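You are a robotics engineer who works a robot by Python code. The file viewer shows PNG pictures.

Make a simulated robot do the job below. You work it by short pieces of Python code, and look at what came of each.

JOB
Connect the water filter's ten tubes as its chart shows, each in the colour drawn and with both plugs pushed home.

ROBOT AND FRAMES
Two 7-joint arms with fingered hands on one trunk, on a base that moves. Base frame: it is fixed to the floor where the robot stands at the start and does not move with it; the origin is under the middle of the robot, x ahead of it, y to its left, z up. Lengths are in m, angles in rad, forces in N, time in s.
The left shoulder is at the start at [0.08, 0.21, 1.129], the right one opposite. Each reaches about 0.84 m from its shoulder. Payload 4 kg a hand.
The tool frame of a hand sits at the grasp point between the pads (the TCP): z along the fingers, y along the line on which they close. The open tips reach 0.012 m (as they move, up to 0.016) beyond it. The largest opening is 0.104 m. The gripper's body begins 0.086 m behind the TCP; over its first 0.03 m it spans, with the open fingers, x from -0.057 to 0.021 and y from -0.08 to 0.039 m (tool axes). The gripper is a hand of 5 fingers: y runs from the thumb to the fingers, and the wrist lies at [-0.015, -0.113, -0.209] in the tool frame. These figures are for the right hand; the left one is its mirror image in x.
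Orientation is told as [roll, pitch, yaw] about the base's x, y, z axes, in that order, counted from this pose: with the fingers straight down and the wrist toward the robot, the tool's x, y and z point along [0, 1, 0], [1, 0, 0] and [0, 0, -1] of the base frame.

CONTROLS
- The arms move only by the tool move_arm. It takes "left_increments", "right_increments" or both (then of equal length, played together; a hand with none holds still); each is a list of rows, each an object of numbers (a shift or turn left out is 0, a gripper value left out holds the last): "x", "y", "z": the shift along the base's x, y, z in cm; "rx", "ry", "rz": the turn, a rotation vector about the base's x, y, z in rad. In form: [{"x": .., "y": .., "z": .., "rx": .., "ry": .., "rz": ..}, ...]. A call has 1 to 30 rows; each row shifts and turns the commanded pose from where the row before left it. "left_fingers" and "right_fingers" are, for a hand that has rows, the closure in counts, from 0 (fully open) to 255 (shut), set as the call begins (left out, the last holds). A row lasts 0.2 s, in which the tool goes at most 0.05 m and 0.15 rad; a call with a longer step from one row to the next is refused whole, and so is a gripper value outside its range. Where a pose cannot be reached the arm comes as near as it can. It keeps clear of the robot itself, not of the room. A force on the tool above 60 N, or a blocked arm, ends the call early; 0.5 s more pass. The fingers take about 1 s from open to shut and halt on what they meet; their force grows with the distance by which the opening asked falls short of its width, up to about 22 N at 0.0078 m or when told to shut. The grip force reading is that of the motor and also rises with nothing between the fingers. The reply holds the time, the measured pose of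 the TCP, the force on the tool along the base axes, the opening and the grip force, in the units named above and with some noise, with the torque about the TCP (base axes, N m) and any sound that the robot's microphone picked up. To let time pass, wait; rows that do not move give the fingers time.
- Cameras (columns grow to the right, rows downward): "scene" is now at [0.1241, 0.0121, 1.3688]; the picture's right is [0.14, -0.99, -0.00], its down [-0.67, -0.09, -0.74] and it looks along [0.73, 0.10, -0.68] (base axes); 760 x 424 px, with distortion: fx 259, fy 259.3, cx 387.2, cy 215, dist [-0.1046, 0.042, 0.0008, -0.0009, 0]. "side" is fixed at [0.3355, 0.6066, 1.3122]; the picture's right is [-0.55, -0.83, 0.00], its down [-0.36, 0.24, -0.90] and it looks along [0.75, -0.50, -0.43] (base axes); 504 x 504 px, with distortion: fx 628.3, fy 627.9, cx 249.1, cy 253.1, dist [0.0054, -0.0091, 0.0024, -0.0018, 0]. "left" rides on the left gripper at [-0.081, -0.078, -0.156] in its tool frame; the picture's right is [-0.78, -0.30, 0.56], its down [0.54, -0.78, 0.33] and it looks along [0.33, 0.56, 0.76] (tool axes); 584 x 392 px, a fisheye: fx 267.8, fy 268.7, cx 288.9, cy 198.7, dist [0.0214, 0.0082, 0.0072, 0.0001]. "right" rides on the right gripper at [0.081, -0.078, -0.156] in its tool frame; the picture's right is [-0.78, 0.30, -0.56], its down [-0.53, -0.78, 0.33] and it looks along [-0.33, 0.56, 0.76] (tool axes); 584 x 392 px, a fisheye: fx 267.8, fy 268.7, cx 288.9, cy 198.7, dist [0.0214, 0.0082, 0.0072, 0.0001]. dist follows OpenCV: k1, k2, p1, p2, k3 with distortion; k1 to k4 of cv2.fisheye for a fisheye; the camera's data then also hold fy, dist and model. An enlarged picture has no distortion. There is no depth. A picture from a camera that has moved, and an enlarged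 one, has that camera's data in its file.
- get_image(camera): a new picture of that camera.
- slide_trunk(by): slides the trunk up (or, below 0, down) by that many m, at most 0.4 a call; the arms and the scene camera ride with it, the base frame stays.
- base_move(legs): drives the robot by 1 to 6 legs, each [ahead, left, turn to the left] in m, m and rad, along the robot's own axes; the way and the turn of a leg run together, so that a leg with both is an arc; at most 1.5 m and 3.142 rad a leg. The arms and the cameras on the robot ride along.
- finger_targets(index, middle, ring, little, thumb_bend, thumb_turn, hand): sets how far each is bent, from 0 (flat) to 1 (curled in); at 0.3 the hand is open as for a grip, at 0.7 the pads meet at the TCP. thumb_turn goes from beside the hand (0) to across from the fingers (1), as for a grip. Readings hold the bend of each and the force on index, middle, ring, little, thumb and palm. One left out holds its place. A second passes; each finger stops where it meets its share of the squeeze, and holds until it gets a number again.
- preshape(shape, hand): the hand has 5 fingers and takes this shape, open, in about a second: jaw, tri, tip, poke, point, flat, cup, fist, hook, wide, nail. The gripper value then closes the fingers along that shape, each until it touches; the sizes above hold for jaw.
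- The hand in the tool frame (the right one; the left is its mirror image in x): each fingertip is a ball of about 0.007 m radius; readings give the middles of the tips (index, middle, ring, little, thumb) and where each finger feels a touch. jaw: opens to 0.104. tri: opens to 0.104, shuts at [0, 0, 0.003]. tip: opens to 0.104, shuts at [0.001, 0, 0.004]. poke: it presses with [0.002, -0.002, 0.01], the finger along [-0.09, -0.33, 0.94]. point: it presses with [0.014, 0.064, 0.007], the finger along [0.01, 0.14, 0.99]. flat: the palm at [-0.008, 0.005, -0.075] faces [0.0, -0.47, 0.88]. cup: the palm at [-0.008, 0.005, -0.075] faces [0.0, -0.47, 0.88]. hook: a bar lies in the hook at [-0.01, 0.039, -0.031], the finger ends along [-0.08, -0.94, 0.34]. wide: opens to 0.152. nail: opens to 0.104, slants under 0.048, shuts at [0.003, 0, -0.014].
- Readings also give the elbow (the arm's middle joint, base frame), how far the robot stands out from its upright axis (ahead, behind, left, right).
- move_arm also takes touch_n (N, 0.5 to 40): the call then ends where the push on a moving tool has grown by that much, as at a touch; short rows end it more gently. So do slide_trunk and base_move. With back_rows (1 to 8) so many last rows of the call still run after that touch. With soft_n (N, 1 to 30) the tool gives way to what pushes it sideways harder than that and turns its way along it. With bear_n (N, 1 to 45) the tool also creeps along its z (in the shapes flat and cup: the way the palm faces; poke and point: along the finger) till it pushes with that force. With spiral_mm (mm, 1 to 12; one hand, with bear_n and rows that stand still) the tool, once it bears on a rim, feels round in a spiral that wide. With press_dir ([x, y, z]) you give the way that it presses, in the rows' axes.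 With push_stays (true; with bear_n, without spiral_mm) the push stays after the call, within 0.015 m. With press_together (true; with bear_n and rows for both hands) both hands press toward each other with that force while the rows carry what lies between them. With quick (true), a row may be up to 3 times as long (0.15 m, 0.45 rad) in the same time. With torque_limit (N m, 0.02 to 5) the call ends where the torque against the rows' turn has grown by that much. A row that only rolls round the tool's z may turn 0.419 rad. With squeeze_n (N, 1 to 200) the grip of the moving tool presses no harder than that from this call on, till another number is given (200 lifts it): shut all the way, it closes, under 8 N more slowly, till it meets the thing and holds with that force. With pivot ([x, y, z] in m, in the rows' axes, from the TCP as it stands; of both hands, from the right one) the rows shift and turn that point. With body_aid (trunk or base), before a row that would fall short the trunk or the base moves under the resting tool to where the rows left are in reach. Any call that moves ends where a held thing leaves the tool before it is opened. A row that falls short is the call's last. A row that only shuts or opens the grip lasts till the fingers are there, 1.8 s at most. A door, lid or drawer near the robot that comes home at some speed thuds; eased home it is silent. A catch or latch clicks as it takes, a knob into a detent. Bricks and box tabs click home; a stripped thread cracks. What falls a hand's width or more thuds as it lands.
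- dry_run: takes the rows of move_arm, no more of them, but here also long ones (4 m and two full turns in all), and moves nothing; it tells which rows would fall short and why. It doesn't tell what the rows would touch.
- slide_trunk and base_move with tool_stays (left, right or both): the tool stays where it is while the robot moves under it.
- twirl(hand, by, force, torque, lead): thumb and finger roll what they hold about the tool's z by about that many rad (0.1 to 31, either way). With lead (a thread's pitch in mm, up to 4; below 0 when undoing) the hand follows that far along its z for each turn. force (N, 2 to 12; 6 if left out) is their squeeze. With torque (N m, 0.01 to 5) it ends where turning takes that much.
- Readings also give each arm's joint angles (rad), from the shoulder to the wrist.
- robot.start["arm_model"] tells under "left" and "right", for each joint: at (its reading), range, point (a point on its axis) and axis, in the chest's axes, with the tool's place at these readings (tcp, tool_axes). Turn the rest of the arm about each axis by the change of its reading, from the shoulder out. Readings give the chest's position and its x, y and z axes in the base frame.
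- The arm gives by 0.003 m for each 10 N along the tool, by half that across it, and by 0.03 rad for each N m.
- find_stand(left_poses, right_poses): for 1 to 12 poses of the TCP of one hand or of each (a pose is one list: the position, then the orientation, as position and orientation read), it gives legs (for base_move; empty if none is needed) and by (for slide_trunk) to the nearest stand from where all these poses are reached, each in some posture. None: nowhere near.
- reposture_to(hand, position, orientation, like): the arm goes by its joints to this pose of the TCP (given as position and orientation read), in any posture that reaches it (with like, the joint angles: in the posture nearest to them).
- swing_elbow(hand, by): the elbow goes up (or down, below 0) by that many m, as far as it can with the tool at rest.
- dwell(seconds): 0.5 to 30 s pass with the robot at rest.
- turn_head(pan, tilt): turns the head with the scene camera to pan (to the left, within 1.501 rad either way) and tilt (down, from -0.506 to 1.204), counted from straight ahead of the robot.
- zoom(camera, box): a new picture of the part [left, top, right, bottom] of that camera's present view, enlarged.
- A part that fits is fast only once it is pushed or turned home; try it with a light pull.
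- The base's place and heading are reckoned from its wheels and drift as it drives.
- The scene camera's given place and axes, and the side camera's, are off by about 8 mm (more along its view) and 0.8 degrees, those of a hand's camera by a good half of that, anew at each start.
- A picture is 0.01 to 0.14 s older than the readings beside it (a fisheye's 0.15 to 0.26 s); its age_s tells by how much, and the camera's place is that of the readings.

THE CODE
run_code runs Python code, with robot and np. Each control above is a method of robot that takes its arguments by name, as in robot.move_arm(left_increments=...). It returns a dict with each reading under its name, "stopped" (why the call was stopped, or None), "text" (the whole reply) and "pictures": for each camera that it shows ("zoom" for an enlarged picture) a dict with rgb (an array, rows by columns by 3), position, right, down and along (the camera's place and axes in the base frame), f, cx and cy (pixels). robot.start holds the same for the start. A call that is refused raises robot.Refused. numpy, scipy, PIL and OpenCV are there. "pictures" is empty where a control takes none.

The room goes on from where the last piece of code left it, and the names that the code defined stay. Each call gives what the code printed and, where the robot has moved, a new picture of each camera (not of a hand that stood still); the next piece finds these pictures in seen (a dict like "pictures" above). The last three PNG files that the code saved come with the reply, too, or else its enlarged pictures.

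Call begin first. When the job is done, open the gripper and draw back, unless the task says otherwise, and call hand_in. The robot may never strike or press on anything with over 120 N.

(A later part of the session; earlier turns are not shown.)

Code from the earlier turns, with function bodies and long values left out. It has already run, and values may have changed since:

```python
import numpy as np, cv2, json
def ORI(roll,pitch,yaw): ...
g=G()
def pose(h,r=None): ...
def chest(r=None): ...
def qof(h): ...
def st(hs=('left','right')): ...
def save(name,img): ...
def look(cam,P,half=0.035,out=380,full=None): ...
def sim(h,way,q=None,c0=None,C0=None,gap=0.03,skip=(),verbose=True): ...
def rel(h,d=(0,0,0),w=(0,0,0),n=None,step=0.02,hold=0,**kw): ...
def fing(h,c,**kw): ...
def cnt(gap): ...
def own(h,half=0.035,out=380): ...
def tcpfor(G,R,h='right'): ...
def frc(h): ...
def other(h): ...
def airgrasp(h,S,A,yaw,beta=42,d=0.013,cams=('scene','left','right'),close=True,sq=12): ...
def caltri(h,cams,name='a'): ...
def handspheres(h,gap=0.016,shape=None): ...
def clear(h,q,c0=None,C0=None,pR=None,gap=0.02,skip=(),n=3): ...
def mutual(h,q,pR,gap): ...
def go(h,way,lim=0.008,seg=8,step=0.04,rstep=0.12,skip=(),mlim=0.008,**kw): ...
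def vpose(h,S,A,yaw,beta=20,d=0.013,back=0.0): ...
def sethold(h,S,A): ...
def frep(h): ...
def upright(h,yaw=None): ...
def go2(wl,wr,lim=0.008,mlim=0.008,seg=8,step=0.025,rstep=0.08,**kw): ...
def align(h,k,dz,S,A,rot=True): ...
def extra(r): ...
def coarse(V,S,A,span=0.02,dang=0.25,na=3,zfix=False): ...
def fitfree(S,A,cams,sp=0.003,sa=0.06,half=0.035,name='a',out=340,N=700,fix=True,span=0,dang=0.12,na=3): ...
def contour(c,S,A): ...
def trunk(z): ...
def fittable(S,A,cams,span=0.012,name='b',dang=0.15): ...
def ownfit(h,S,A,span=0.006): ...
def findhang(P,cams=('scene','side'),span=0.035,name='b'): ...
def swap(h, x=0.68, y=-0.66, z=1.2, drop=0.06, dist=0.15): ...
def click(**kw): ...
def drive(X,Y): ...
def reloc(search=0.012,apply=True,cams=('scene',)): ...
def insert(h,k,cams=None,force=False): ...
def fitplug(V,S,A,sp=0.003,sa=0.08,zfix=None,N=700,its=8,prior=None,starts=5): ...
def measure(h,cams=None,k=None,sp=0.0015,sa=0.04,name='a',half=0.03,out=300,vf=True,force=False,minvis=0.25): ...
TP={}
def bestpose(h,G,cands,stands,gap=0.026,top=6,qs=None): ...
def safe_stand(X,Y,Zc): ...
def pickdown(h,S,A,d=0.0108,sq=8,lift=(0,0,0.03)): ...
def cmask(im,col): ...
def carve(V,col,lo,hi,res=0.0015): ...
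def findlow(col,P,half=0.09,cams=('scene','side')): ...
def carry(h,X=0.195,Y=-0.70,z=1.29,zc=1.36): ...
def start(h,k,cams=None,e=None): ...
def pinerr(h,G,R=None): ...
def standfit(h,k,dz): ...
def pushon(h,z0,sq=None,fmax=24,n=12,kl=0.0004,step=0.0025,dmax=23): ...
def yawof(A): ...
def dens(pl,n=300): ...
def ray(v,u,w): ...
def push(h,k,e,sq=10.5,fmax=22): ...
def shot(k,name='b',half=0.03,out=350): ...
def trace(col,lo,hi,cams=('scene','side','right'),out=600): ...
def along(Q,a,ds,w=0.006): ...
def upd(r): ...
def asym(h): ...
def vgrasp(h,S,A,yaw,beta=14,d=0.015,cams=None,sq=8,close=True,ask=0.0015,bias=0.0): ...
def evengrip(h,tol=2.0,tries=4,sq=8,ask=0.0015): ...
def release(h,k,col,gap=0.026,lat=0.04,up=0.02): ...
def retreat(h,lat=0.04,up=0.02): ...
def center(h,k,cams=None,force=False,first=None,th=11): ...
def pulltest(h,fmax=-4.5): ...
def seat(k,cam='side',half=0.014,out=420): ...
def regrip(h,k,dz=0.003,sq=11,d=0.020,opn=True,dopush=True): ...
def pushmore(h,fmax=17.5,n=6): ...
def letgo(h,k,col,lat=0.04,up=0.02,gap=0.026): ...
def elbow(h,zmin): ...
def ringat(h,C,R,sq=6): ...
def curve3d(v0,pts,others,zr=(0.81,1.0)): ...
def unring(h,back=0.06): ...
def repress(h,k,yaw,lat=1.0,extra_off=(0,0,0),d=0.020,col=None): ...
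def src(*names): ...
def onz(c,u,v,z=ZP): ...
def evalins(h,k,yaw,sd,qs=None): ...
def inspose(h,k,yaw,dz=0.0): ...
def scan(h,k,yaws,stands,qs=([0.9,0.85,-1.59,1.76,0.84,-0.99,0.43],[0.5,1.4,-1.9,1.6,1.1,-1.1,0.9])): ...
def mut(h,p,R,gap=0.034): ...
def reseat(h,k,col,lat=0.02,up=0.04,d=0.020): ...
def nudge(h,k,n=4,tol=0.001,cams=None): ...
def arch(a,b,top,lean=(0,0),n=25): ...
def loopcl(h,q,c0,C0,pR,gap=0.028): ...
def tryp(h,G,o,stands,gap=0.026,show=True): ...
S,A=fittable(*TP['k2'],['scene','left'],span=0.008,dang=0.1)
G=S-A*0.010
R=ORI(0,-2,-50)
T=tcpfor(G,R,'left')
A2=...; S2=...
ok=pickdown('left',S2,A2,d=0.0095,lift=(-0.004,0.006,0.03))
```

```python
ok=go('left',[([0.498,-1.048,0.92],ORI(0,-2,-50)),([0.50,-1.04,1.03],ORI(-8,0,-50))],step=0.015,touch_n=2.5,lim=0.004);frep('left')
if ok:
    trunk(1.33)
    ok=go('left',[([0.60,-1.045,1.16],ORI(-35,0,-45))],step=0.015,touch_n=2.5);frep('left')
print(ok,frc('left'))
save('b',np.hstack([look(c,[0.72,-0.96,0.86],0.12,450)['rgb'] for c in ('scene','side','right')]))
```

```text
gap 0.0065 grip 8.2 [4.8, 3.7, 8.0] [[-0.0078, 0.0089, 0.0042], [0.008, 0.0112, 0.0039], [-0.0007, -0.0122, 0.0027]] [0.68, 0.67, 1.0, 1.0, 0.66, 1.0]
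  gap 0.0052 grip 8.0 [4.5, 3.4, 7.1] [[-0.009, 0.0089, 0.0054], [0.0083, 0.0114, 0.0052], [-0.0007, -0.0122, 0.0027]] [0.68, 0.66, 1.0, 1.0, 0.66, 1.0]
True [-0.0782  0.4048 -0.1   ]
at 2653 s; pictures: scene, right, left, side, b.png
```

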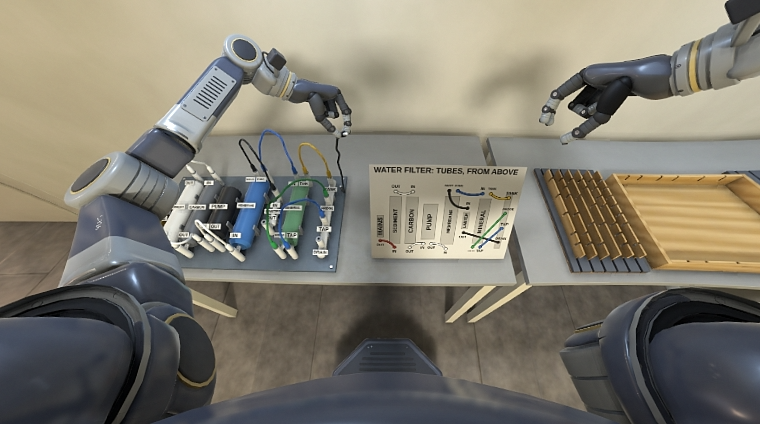

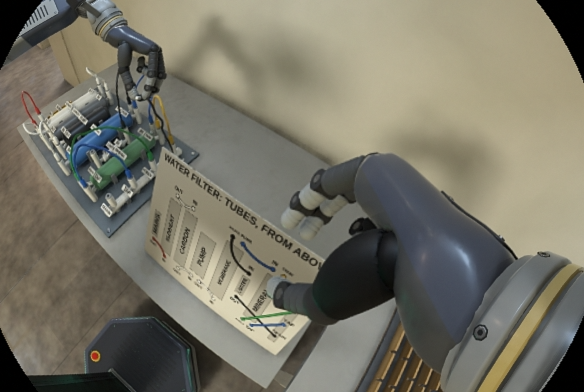

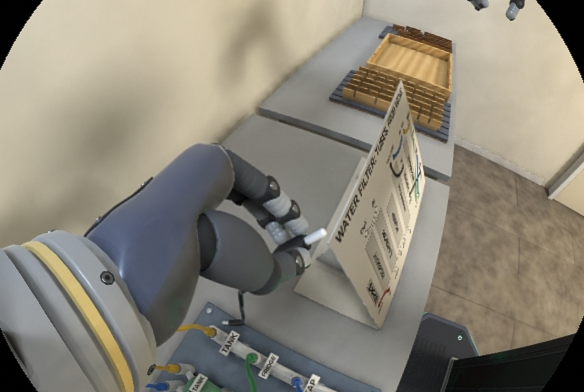

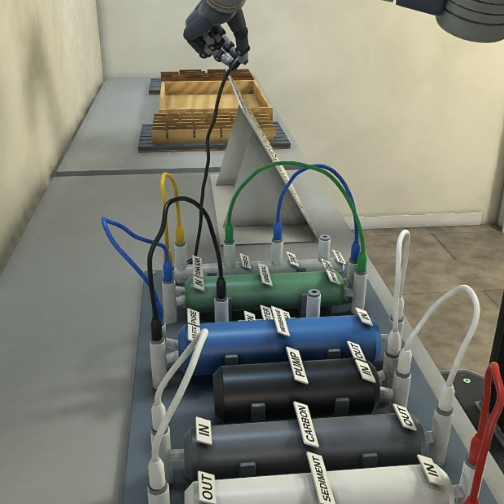

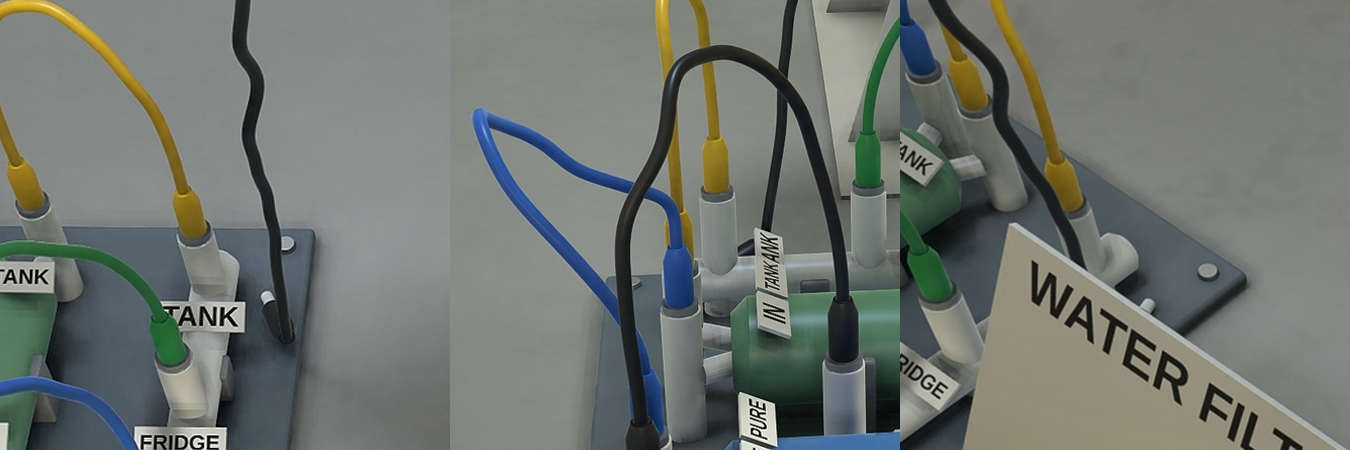

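```python
ok=go('left',[([0.625,-1.045,1.23],ORI(-48,0,-42))],step=0.012,touch_n=2.5);frep('left')
if ok:
    trunk(1.45)
    sim('left',[([0.60,-1.045,1.47],ORI(-58,0,-35)),([0.50,-1.10,1.47],ORI(-60,0,-25))])
    ok=go('left',[([0.60,-1.045,1.47],ORI(-58,0,-35))],step=0.02);frep('left')
upd(robot.dwell(seconds=2));st('left');st('right')
save('a',own('left',0.035,340)['rgb'])
```

```text
gap 0.006 grip 7.7 [4.6, 3.1, 7.2] [[-0.009, 0.0089, 0.0054], [0.0074, 0.0112, 0.0043], [-0.0011, -0.0124, 0.0023]] [0.67, 0.67, 1.0, 1.0, 0.66, 1.0]
l [ 0.6   -1.045  1.47 ] ok [ 0.55  1.61 -1.07  0.74  2.29 -1.52  0.07] elb [ 0.34 -0.77  1.45] [('tips-chart', 0.295), ('hand-chart', 0.313), ('hand-wall', 0.322)]
l [ 0.5  -1.1   1.47] ok [ 0.87  1.53 -1.12  1.54  2.2  -1.07  0.56] elb [ 0.27 -0.71  1.43] [('arm-fin', 0.36), ('hand-wall', 0.371), ('hand-chart', 0.374)]
  gap 0.006 grip 8.6 [4.6, 3.2, 7.2] [[-0.009, 0.0089, 0.0054], [0.0074, 0.0112, 0.0043], [-0.0011, -0.0124, 0.0023]] [0.67, 0.67, 1.0, 1.0, 0.66, 1.0]
L [ 0.5988 -1.043   1.4706] [-58.   -0.2 -35.2] F [-0.3 -0.1 -0.5] gap 0.006 grip 8.3 q [ 0.57  1.62 -1.06  0.77  2.3  -1.52  0.09] elb [ 0.34 -0.77  1.45]
R [ 0.4673 -1.4413  1.4089] [25.4  0.2 15.7] F [ 0.5 -0.6 -0.6] gap 0.0351 grip 0.1 q [ 1.37  1.57 -1.02  1.64  1.96 -1.43  0.24] elb [ 0.14 -1.66  1.44]
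at 2663 s; pictures: scene, right, left, side, a.png
```

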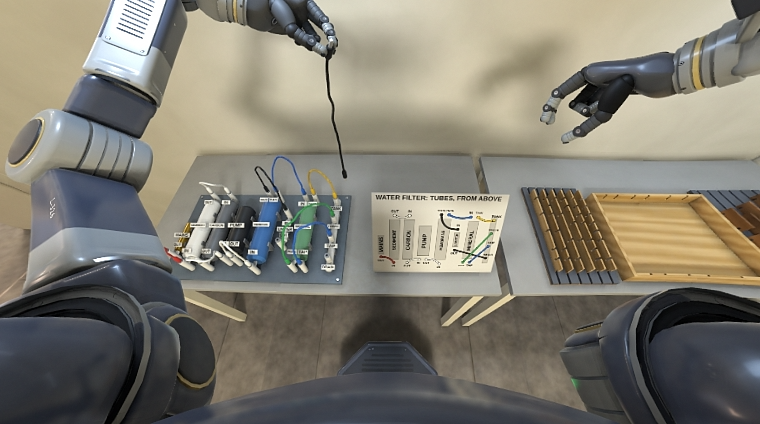

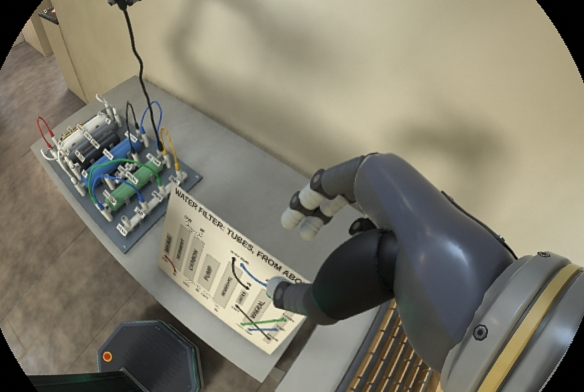

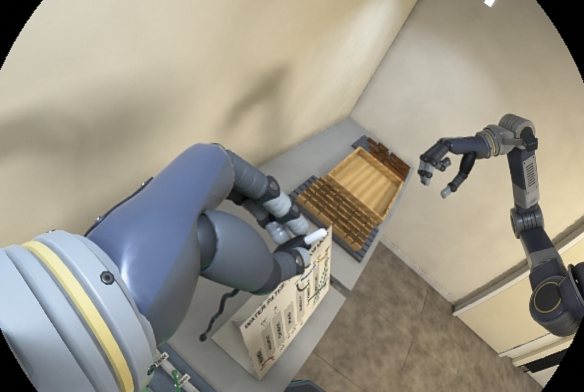

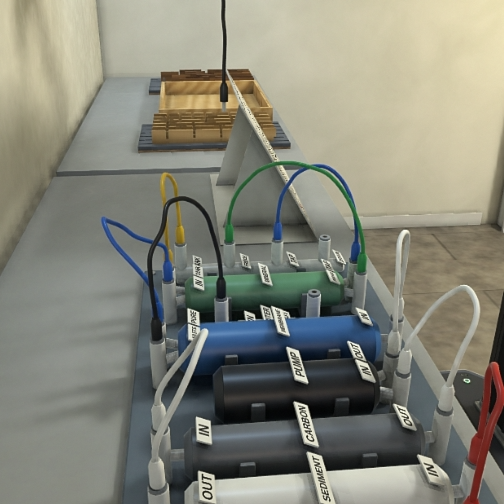

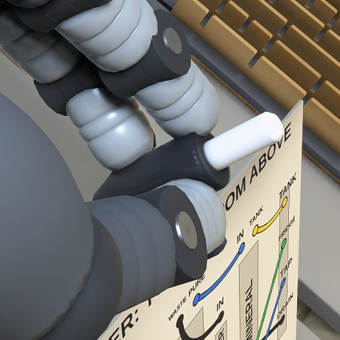

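```python
pl0=pose('left')[0];P0=click(scene=(344,174),side=(224,95),right=(159,146));print(P0-pl0)
ok=go('left',([0.44,-1.09,1.475],ORI(-62,0,-25)),step=0.02);frep('left')
if ok and safe_stand(0.02,-0.86,1.45):
    drive(0.02,-0.86);frep('left');reloc(0.02)
    ok=go('left',([0.43,-0.985,1.475],ORI(-66,0,-22)),step=0.02)
    trunk(1.40);frep('left');st('left')
    if ok: ok=go('right',([0.42,-1.09,1.17],ORI(16,0,22)),step=0.03)
    upd(robot.dwell(seconds=2))
    S,A=findhang(pose('left')[0]+[0.012,0.018,-0.383],span=0.025)
```

```text
click [ 0.6176 -1.0218  1.1072] [0.0017, 0.001, 0.002]
[ 0.0188  0.0212 -0.3634]
  gap 0.006 grip 7.7 [4.5, 3.0, 6.9] [[-0.009, 0.0089, 0.0054], [0.0079, 0.0099, 0.0032], [-0.0011, -0.0124, 0.0023]] [0.67, 0.67, 1.0, 1.0, 0.66, 1.0]
robot [ 0.023  -0.8551  0.    ] 0.0
  gap 0.006 grip 7.8 [4.6, 3.1, 6.8] [[-0.009, 0.0089, 0.0054], [0.0079, 0.0099, 0.0032], [-0.0011, -0.0124, 0.0023]] [0.67, 0.67, 1.0, 1.0, 0.66, 1.0]
reloc n 2 shift mm [ 0.4 -0.7] deg -0.17 res 0.19
  >> heard: thud, thud
  gap 0.0 grip 8.0 [0.0, 0.0, 0.0] [[-0.0092, 0.003, 0.0037], [0.0093, 0.0018, 0.0029], [-0.0002, -0.0039, 0.0026]] [0.71, 0.71, 1.0, 1.0, 0.71, 1.0]
L [ 0.4313 -0.9864  1.429 ] [-65.9  -0.1 -21.9] F [-0.6 -0.2 -0.1] gap 0.0 grip 8.0 q [ 0.6   1.85 -1.4   1.86  1.8  -0.42  1.4 ] elb [ 0.33 -0.47  1.48]
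free [ 0.4359 -0.9432  1.0217] moved [ -7.8  25.1 -23.9] axis [-0.311 -0.129 -0.941] [28.8, 0.8] t 2679.2
at 2679 s; pictures: scene, right, left, side, b.png
```

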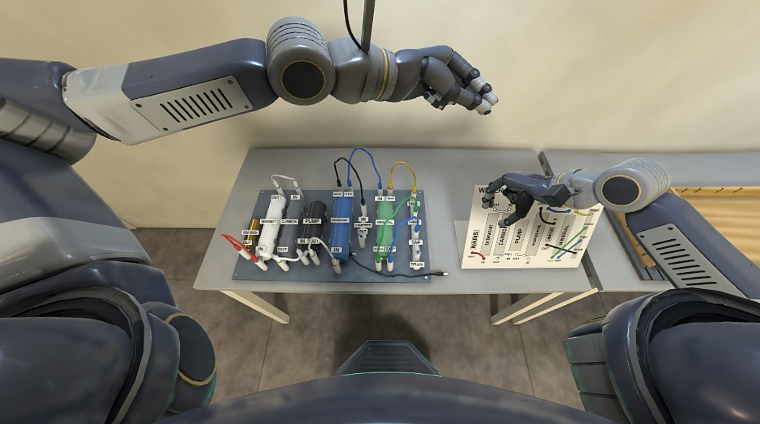

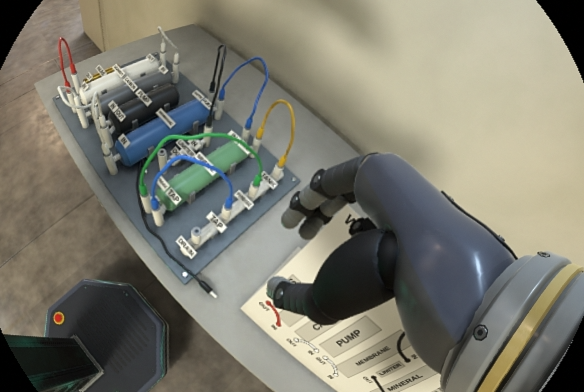

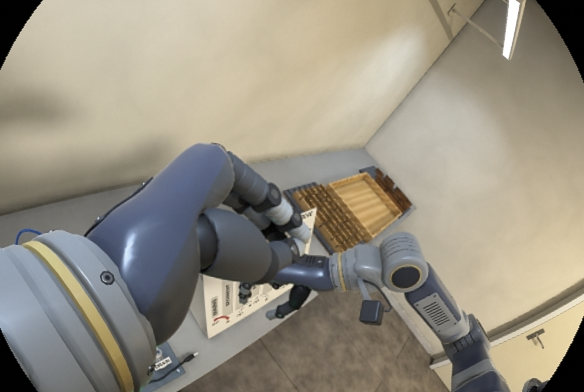

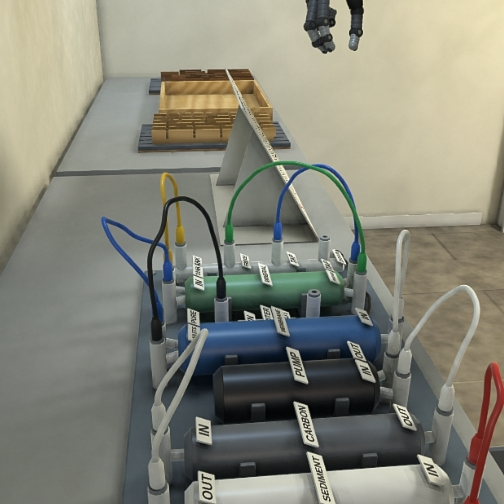

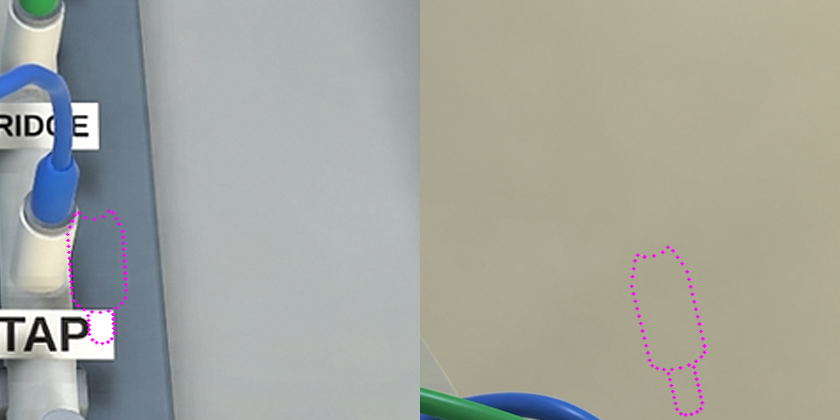

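```python
fing('left',cnt(0.028))
ok=go('left',([0.47,-0.72,1.25],ORI(-10,0,-15)),step=0.03)
trunk(1.30)
V=[look(c,[0.44,-0.89,0.82],0.2,700) for c in ('scene','right','left')]
save('a',V[0]['rgb']);save('b',V[1]['rgb']);save('c',V[2]['rgb']);st('right')
```

```text
R [ 0.4204 -1.0881  1.0683] [15.9 -0.1 22. ] F [-0.1 -0.4  0. ] gap 0.0351 grip 0.0 q [ 1.55  1.2  -1.49  2.07  1.46 -1.14  0.16] elb [ 0.09 -1.34  1.19]
at 2685 s; pictures: scene, right, left, side, a.png, b.png, c.png
```

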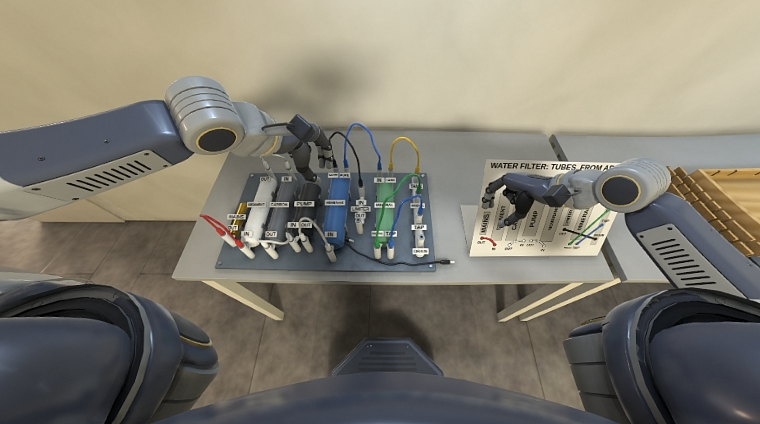

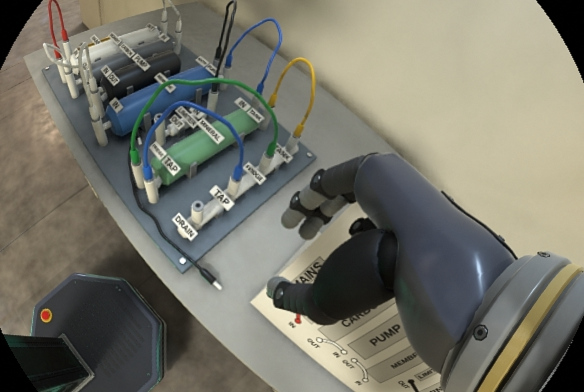

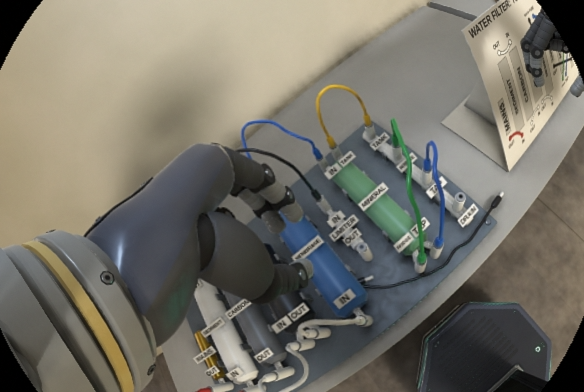

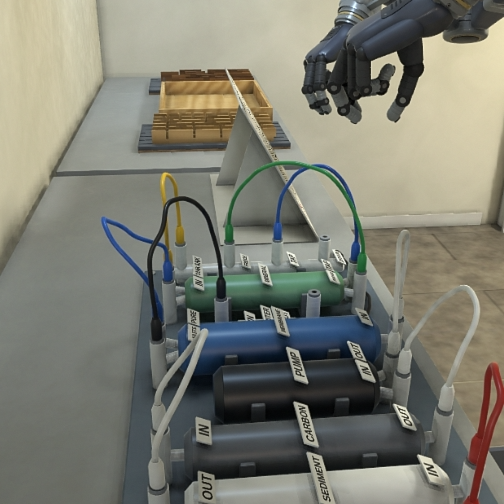

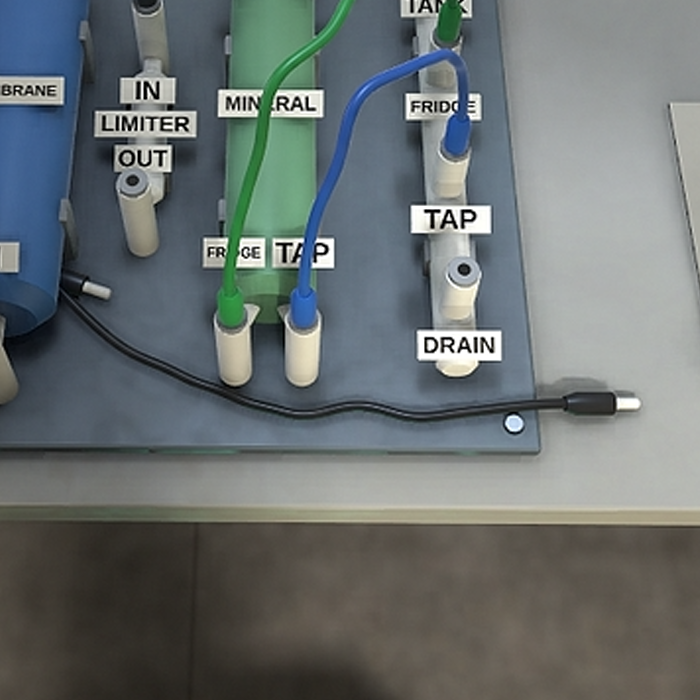

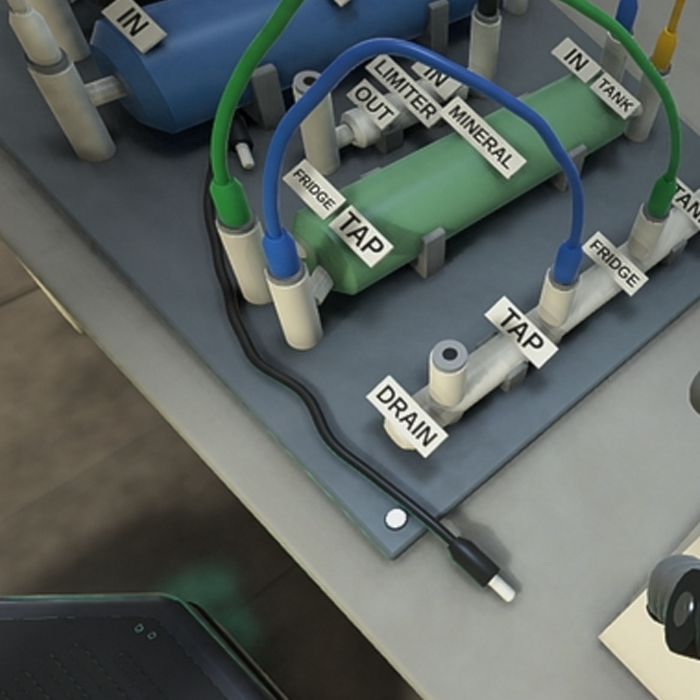

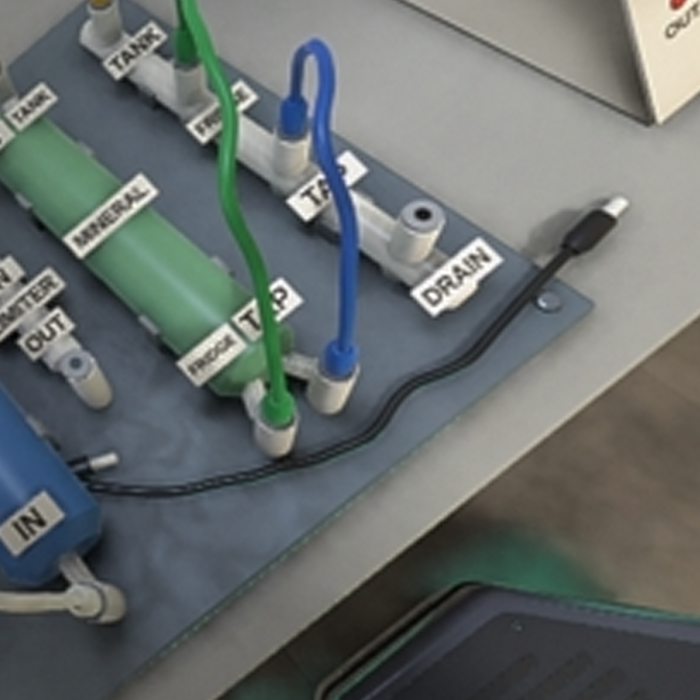

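```python
ok=go('right',([0.36,-0.93,0.98],ORI(35,0,25)),step=0.03,touch_n=3)
Pm=[0.475,-0.715,0.82]
save('a',np.hstack([look(c,Pm,0.06,520)['rgb'] for c in ('scene','right','left')]))
S,A=fittable([0.41,-1.04],[0,-1],['scene','left'],span=0.02,dang=0.2);TP['k2']=(S,A)
```

```text
table plug [ 0.4132 -1.0382  0.8088] moved [ 3.2  1.8 -0.2] [ 0.014 -0.999 -0.029] [21.9, 1.6]
at 2694 s; pictures: scene, right, side, a.png, b.png
```

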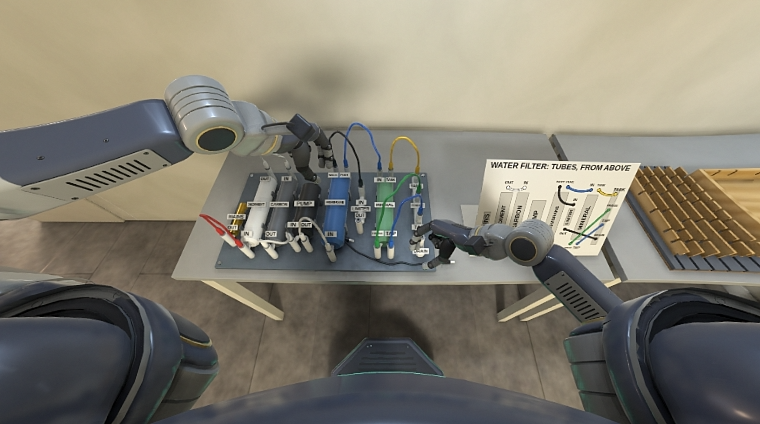

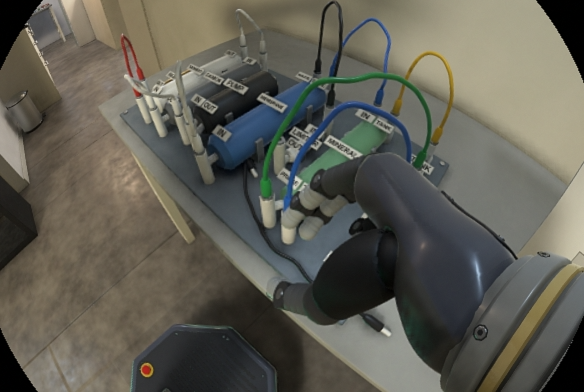

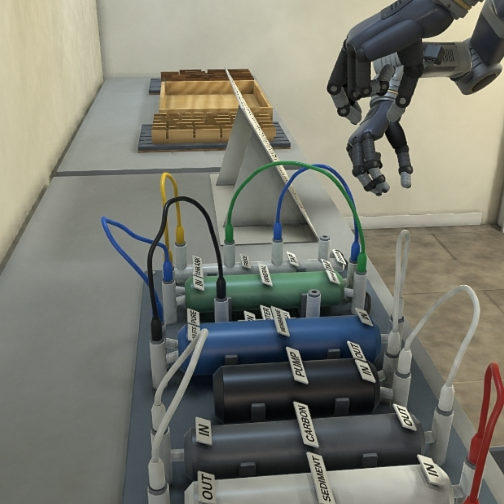

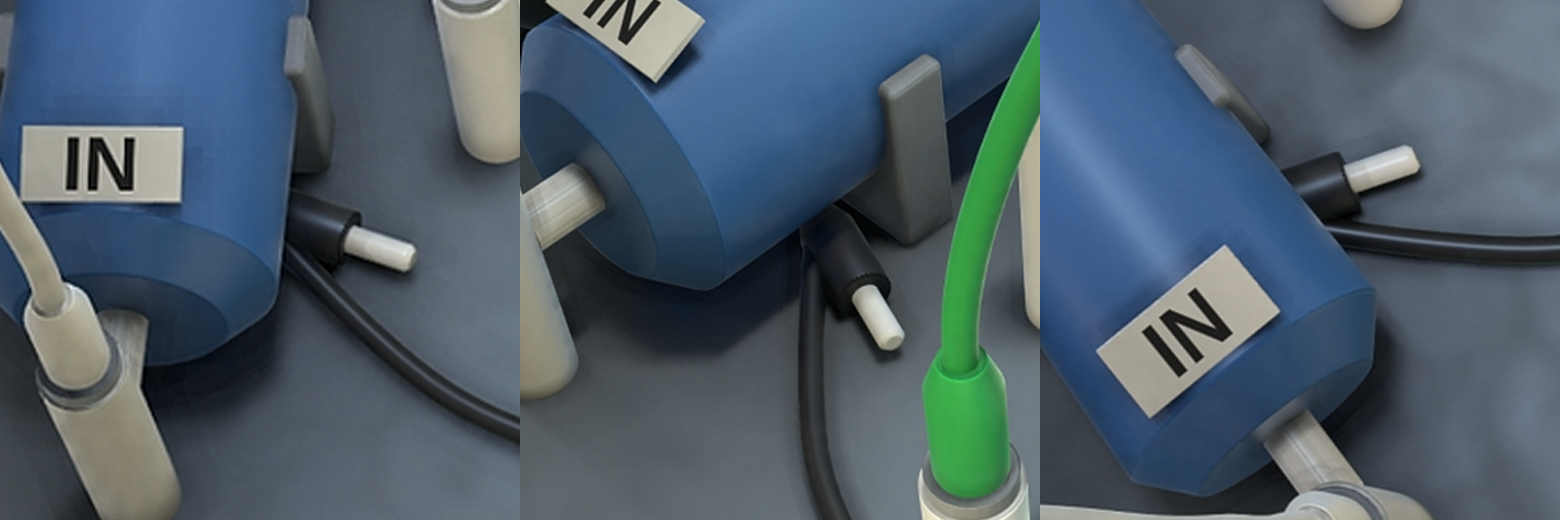

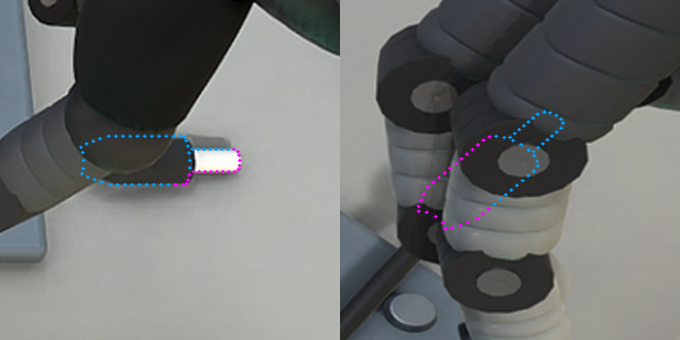

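```python
ok=go('right',([0.37,-1.03,0.98],ORI(5,0,5)),step=0.02,touch_n=3)
S,A=fittable(S,A,['scene','left','right'],span=0.006,dang=0.1);G=S-A*0.010;print(np.degrees(np.arctan2(A[0],-A[1])))
for o in ((0,0,1),(0,0,8),(-3,0,3)):
    R=ORI(*o);T=tcpfor(G,R,'right')
    q=sim('right',[(T+[-0.015,0.0,0.08],R),(T+[0,0.0,0.02],R),(T,R)],gap=0.03)
```

```text
table plug [ 0.4131 -1.0385  0.8091] moved [-0.1 -0.3  0.1] [ 0.055 -0.99  -0.13 ] [28.7, 42.4, 51.4]
3.1562381122307928
r [ 0.401 -1.029  0.893] ok [ 1.57  0.7  -2.22  2.08  0.06 -1.16  0.88] elb [ 0.09 -1.27  1.08] [('tips-cart', 0.056), ('hand-chart', 0.062), ('tips-sock', 0.063)]
r [ 0.416 -1.029  0.833] ok [ 1.56  0.65 -2.27  1.87 -0.01 -0.98  0.91] elb [ 0.09 -1.26  1.07] [('tips-plate', 0.024), ('hand-chart', 0.026), ('hand-table', 0.036)]
r [ 0.416 -1.029  0.813] ok [ 1.57  0.63 -2.29  1.8  -0.05 -0.93  0.93] elb [ 0.09 -1.25  1.06] [('hand-table', 0.016), ('tips-plate', 0.018), ('hand-chart', 0.02)]
r [ 0.401 -1.029  0.893] ok [ 1.56  0.76 -2.2   2.07  0.16 -1.06  0.77] elb [ 0.09 -1.28  1.09] [('tips-cart', 0.054), ('hand-chart', 0.059), ('tips-sock', 0.06)]
r [ 0.416 -1.029  0.833] ok [ 1.55  0.7  -2.25  1.86  0.09 -0.9   0.79] elb [ 0.09 -1.27  1.08] [('tips-plate', 0.022), ('hand-chart', 0.026), ('hand-table', 0.036)]
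r [ 0.416 -1.029  0.813] ok [ 1.56  0.68 -2.28  1.8   0.05 -0.84  0.8 ] elb [ 0.09 -1.26  1.07] [('tips-plate', 0.015), ('hand-table', 0.016), ('hand-chart', 0.022)]
r [ 0.401 -1.029  0.893] ok [ 1.53  0.7  -2.21  2.08  0.03 -1.19  0.86] elb [ 0.1  -1.27  1.08] [('tips-cart', 0.055), ('tips-sock', 0.062), ('hand-cart', 0.062)]
r [ 0.416 -1.029  0.833] ok [ 1.51  0.65 -2.26  1.87 -0.04 -1.02  0.9 ] elb [ 0.1  -1.26  1.07] [('tips-plate', 0.024), ('hand-chart', 0.028), ('hand-table', 0.036)]
r [ 0.416 -1.029  0.813] ok [ 1.52  0.63 -2.29  1.8  -0.08 -0.96  0.93] elb [ 0.1  -1.25  1.06] [('hand-table', 0.016), ('tips-plate', 0.017), ('hand-chart', 0.023)]
at 2698 s; pictures: scene, right, side, b.png
```

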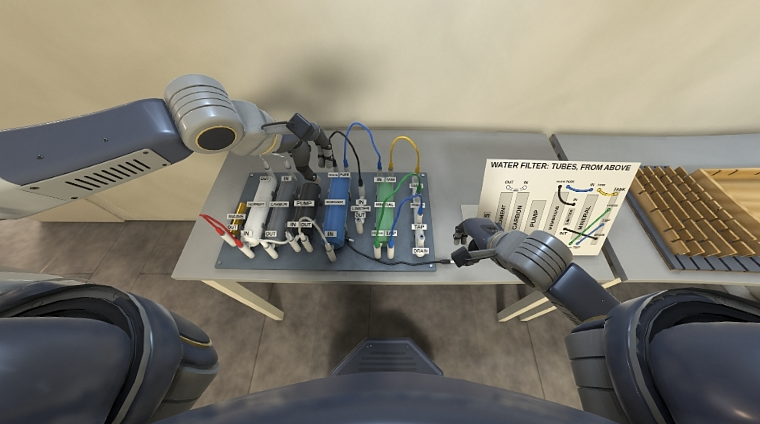

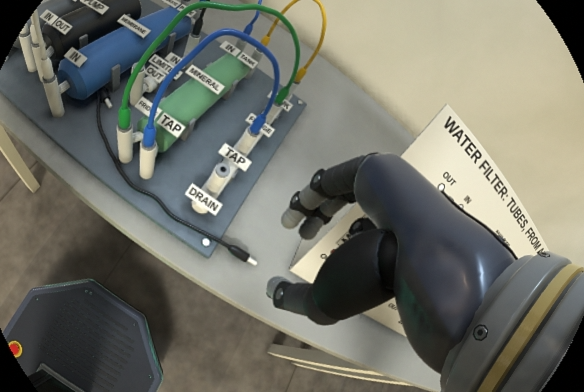

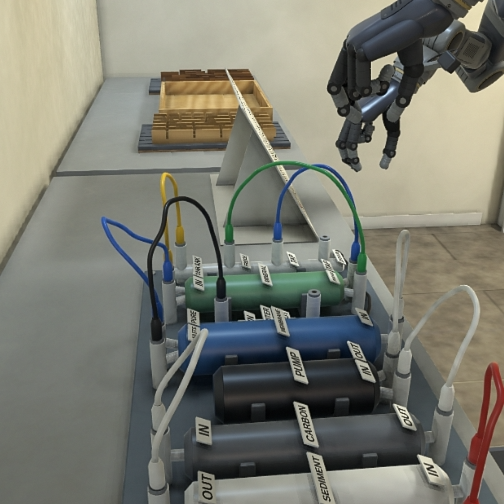

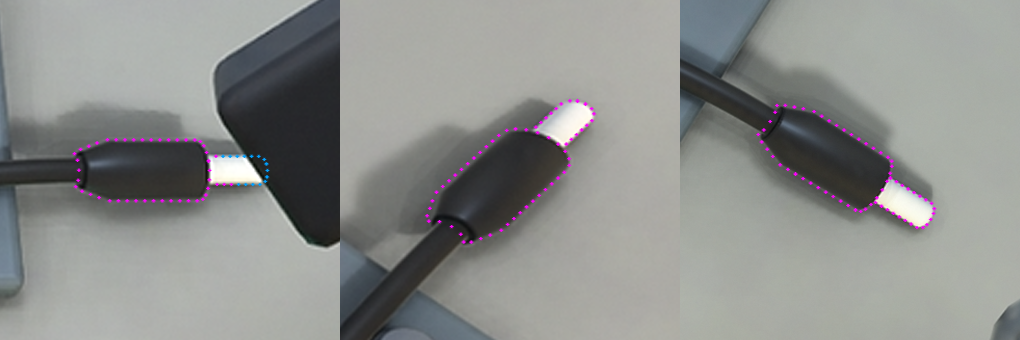

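```python
R=ORI(0,0,3);T=tcpfor(G,R,'right');fing('right',cnt(0.028))
ok=go('right',[(T+[-0.015,0.0,0.08],R),(T+[0,0.0,0.02],R)],step=0.015,lim=0.002,touch_n=2.5)
print(ok,clear('right',qof('right'),n=3))
if ok:
    S2,A2=ownfit('right',S,A);im=g.ims[0];e=pinerr('right',S2-A2*0.0103)
    if np.linalg.norm(e[:2])<0.007: rel('right',[e[0],e[1],0],n=1,hold=1)
    S2,A2=ownfit('right',S2,A2,span=0.003);save('a',np.hstack([im,g.ims[0]]));pinerr('right',S2-A2*0.0103);print(A2)
```

```text
True [(0.026, 'hand', 'chart'), (0.026, 'tips', 'plate'), (0.038, 'hand', 'table')]
own fit moved [-1.6 -1.6  0. ] [11.9]
  G-pinch in tool mm [ 1.  -1.6 21.3]
own fit moved [-0.4  1.9  0. ] [21.4]
  G-pinch in tool mm [ 1.1 -1.1 21.6]
[-0.0421 -0.9991  0.    ]
at 2708 s; pictures: scene, right, side, a.png
```

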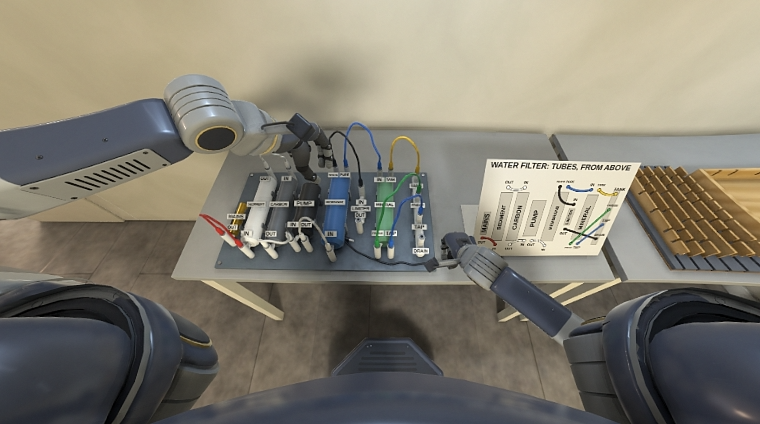

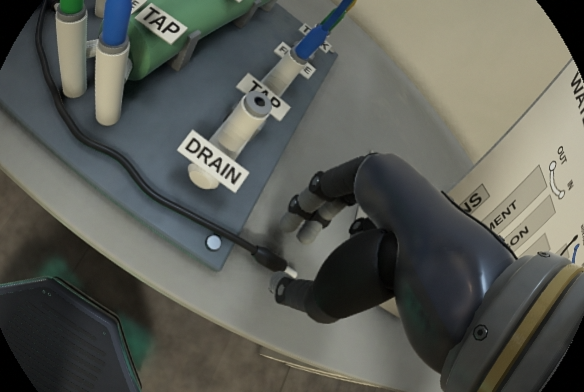

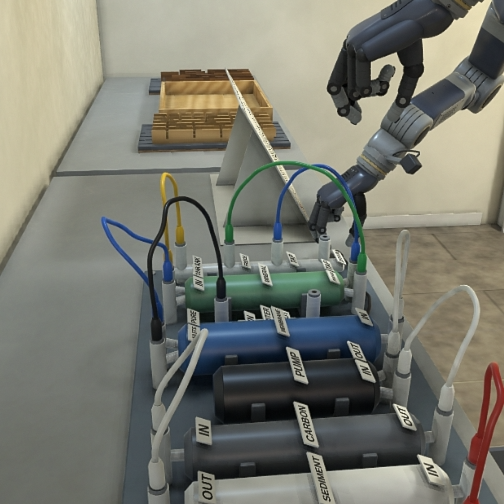

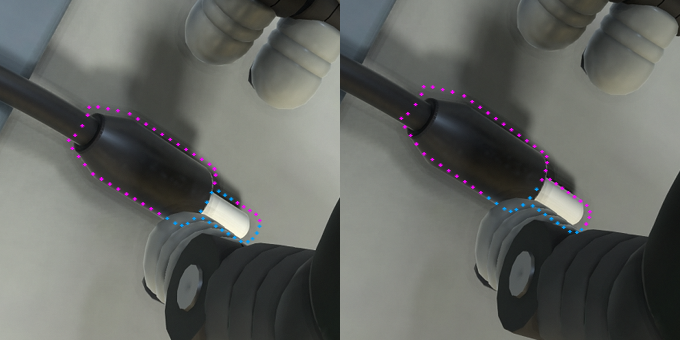

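```python
ok=pickdown('right',S2,A2,d=0.0092,lift=(-0.004,0.0,0.03));print(ok,clear('right',qof('right'),n=3))
```

```text
own fit moved [0.1 1.6 0. ] [22.1]
  G-pinch in tool mm [ 1.6 -0.9 21.6]
STOP stopped in row 7 (right hand): the force on the tool changed by as much as was asked; the commanded pose now lies on the row's line, as far along as the tool got
  touch [ 0.4152 -1.0273  0.8116] [2.1, 0.0, 0.0, 0.1, 0.0, 0.1]
  pinch z 0.808
  gap 0.0075 grip 6.2 [1.8, 1.3, 1.5] [[0.0093, 0.0096, 0.005], [-0.0096, 0.0101, 0.0041], [0.0004, -0.0163, 0.0029]] [0.67, 0.68, 0.95, 0.96, 0.65, 1.0]
  gap 0.0072 grip 8.4 [4.5, 3.4, 7.8] [[0.0108, 0.0098, 0.0038], [-0.0083, 0.0108, 0.0041], [-0.0005, -0.0128, 0.0029]] [0.67, 0.67, 1.0, 1.0, 0.66, 1.0]
True [(0.03, 'tips', 'plate'), (0.034, 'hand', 'chart'), (0.046, 'hand', 'table')]
at 2713 s; pictures: scene, right, side, a.png
```

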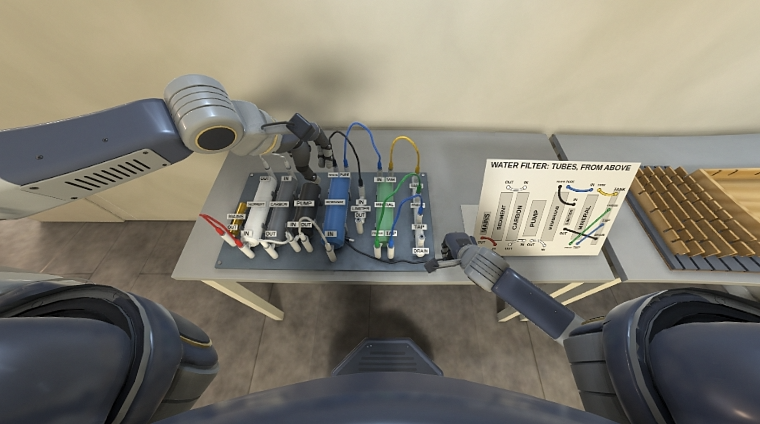

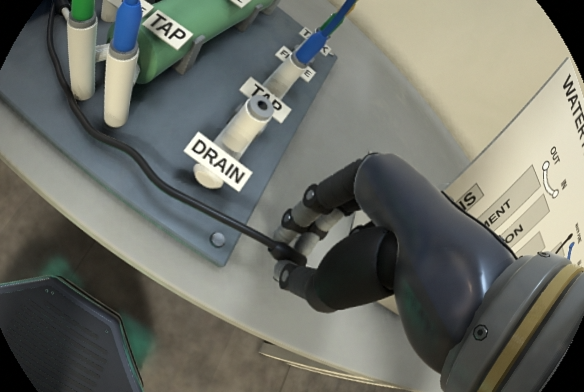

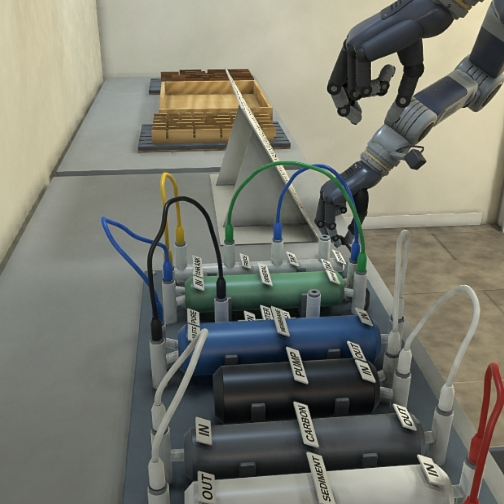

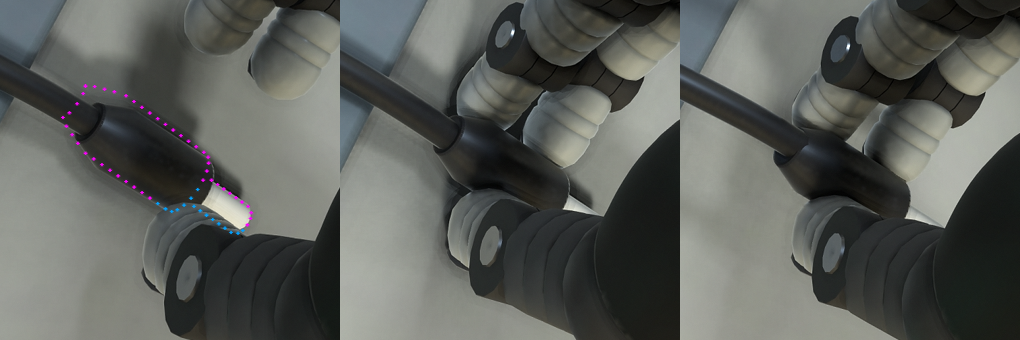

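```python
ims=[]
for p in ([0.395,-1.055,0.86],[0.39,-1.085,0.875]):
    ok=go('right',(p,ORI(0,0,3)),step=0.006,lim=0.006,touch_n=2.5);rel('right',[0,0,0],n=1,hold=3)
    print(ok,frc('right'));frep('right');ims.append(look('left',[0.46,-0.76,0.82],0.08,450)['rgb'])
    if not ok: break
ims.append(own('right',0.035,450)['rgb']);save('a',np.hstack(ims))
```

```text
True [-0.1983 -0.0476 -0.21  ]
  gap 0.0081 grip 7.9 [4.9, 3.2, 8.2] [[0.0093, 0.0087, 0.0044], [-0.0096, 0.0097, 0.004], [-0.0005, -0.0128, 0.0029]] [0.68, 0.68, 1.0, 1.0, 0.66, 1.0]
True [ 0.1159 -0.0125 -0.18  ]
  gap 0.007 grip 8.3 [4.7, 3.0, 7.7] [[0.0093, 0.0087, 0.0044], [-0.009, 0.0096, 0.0032], [-0.0001, -0.0142, 0.0033]] [0.68, 0.68, 1.0, 1.0, 0.66, 1.0]
at 2718 s; pictures: scene, right, side, a.png
```

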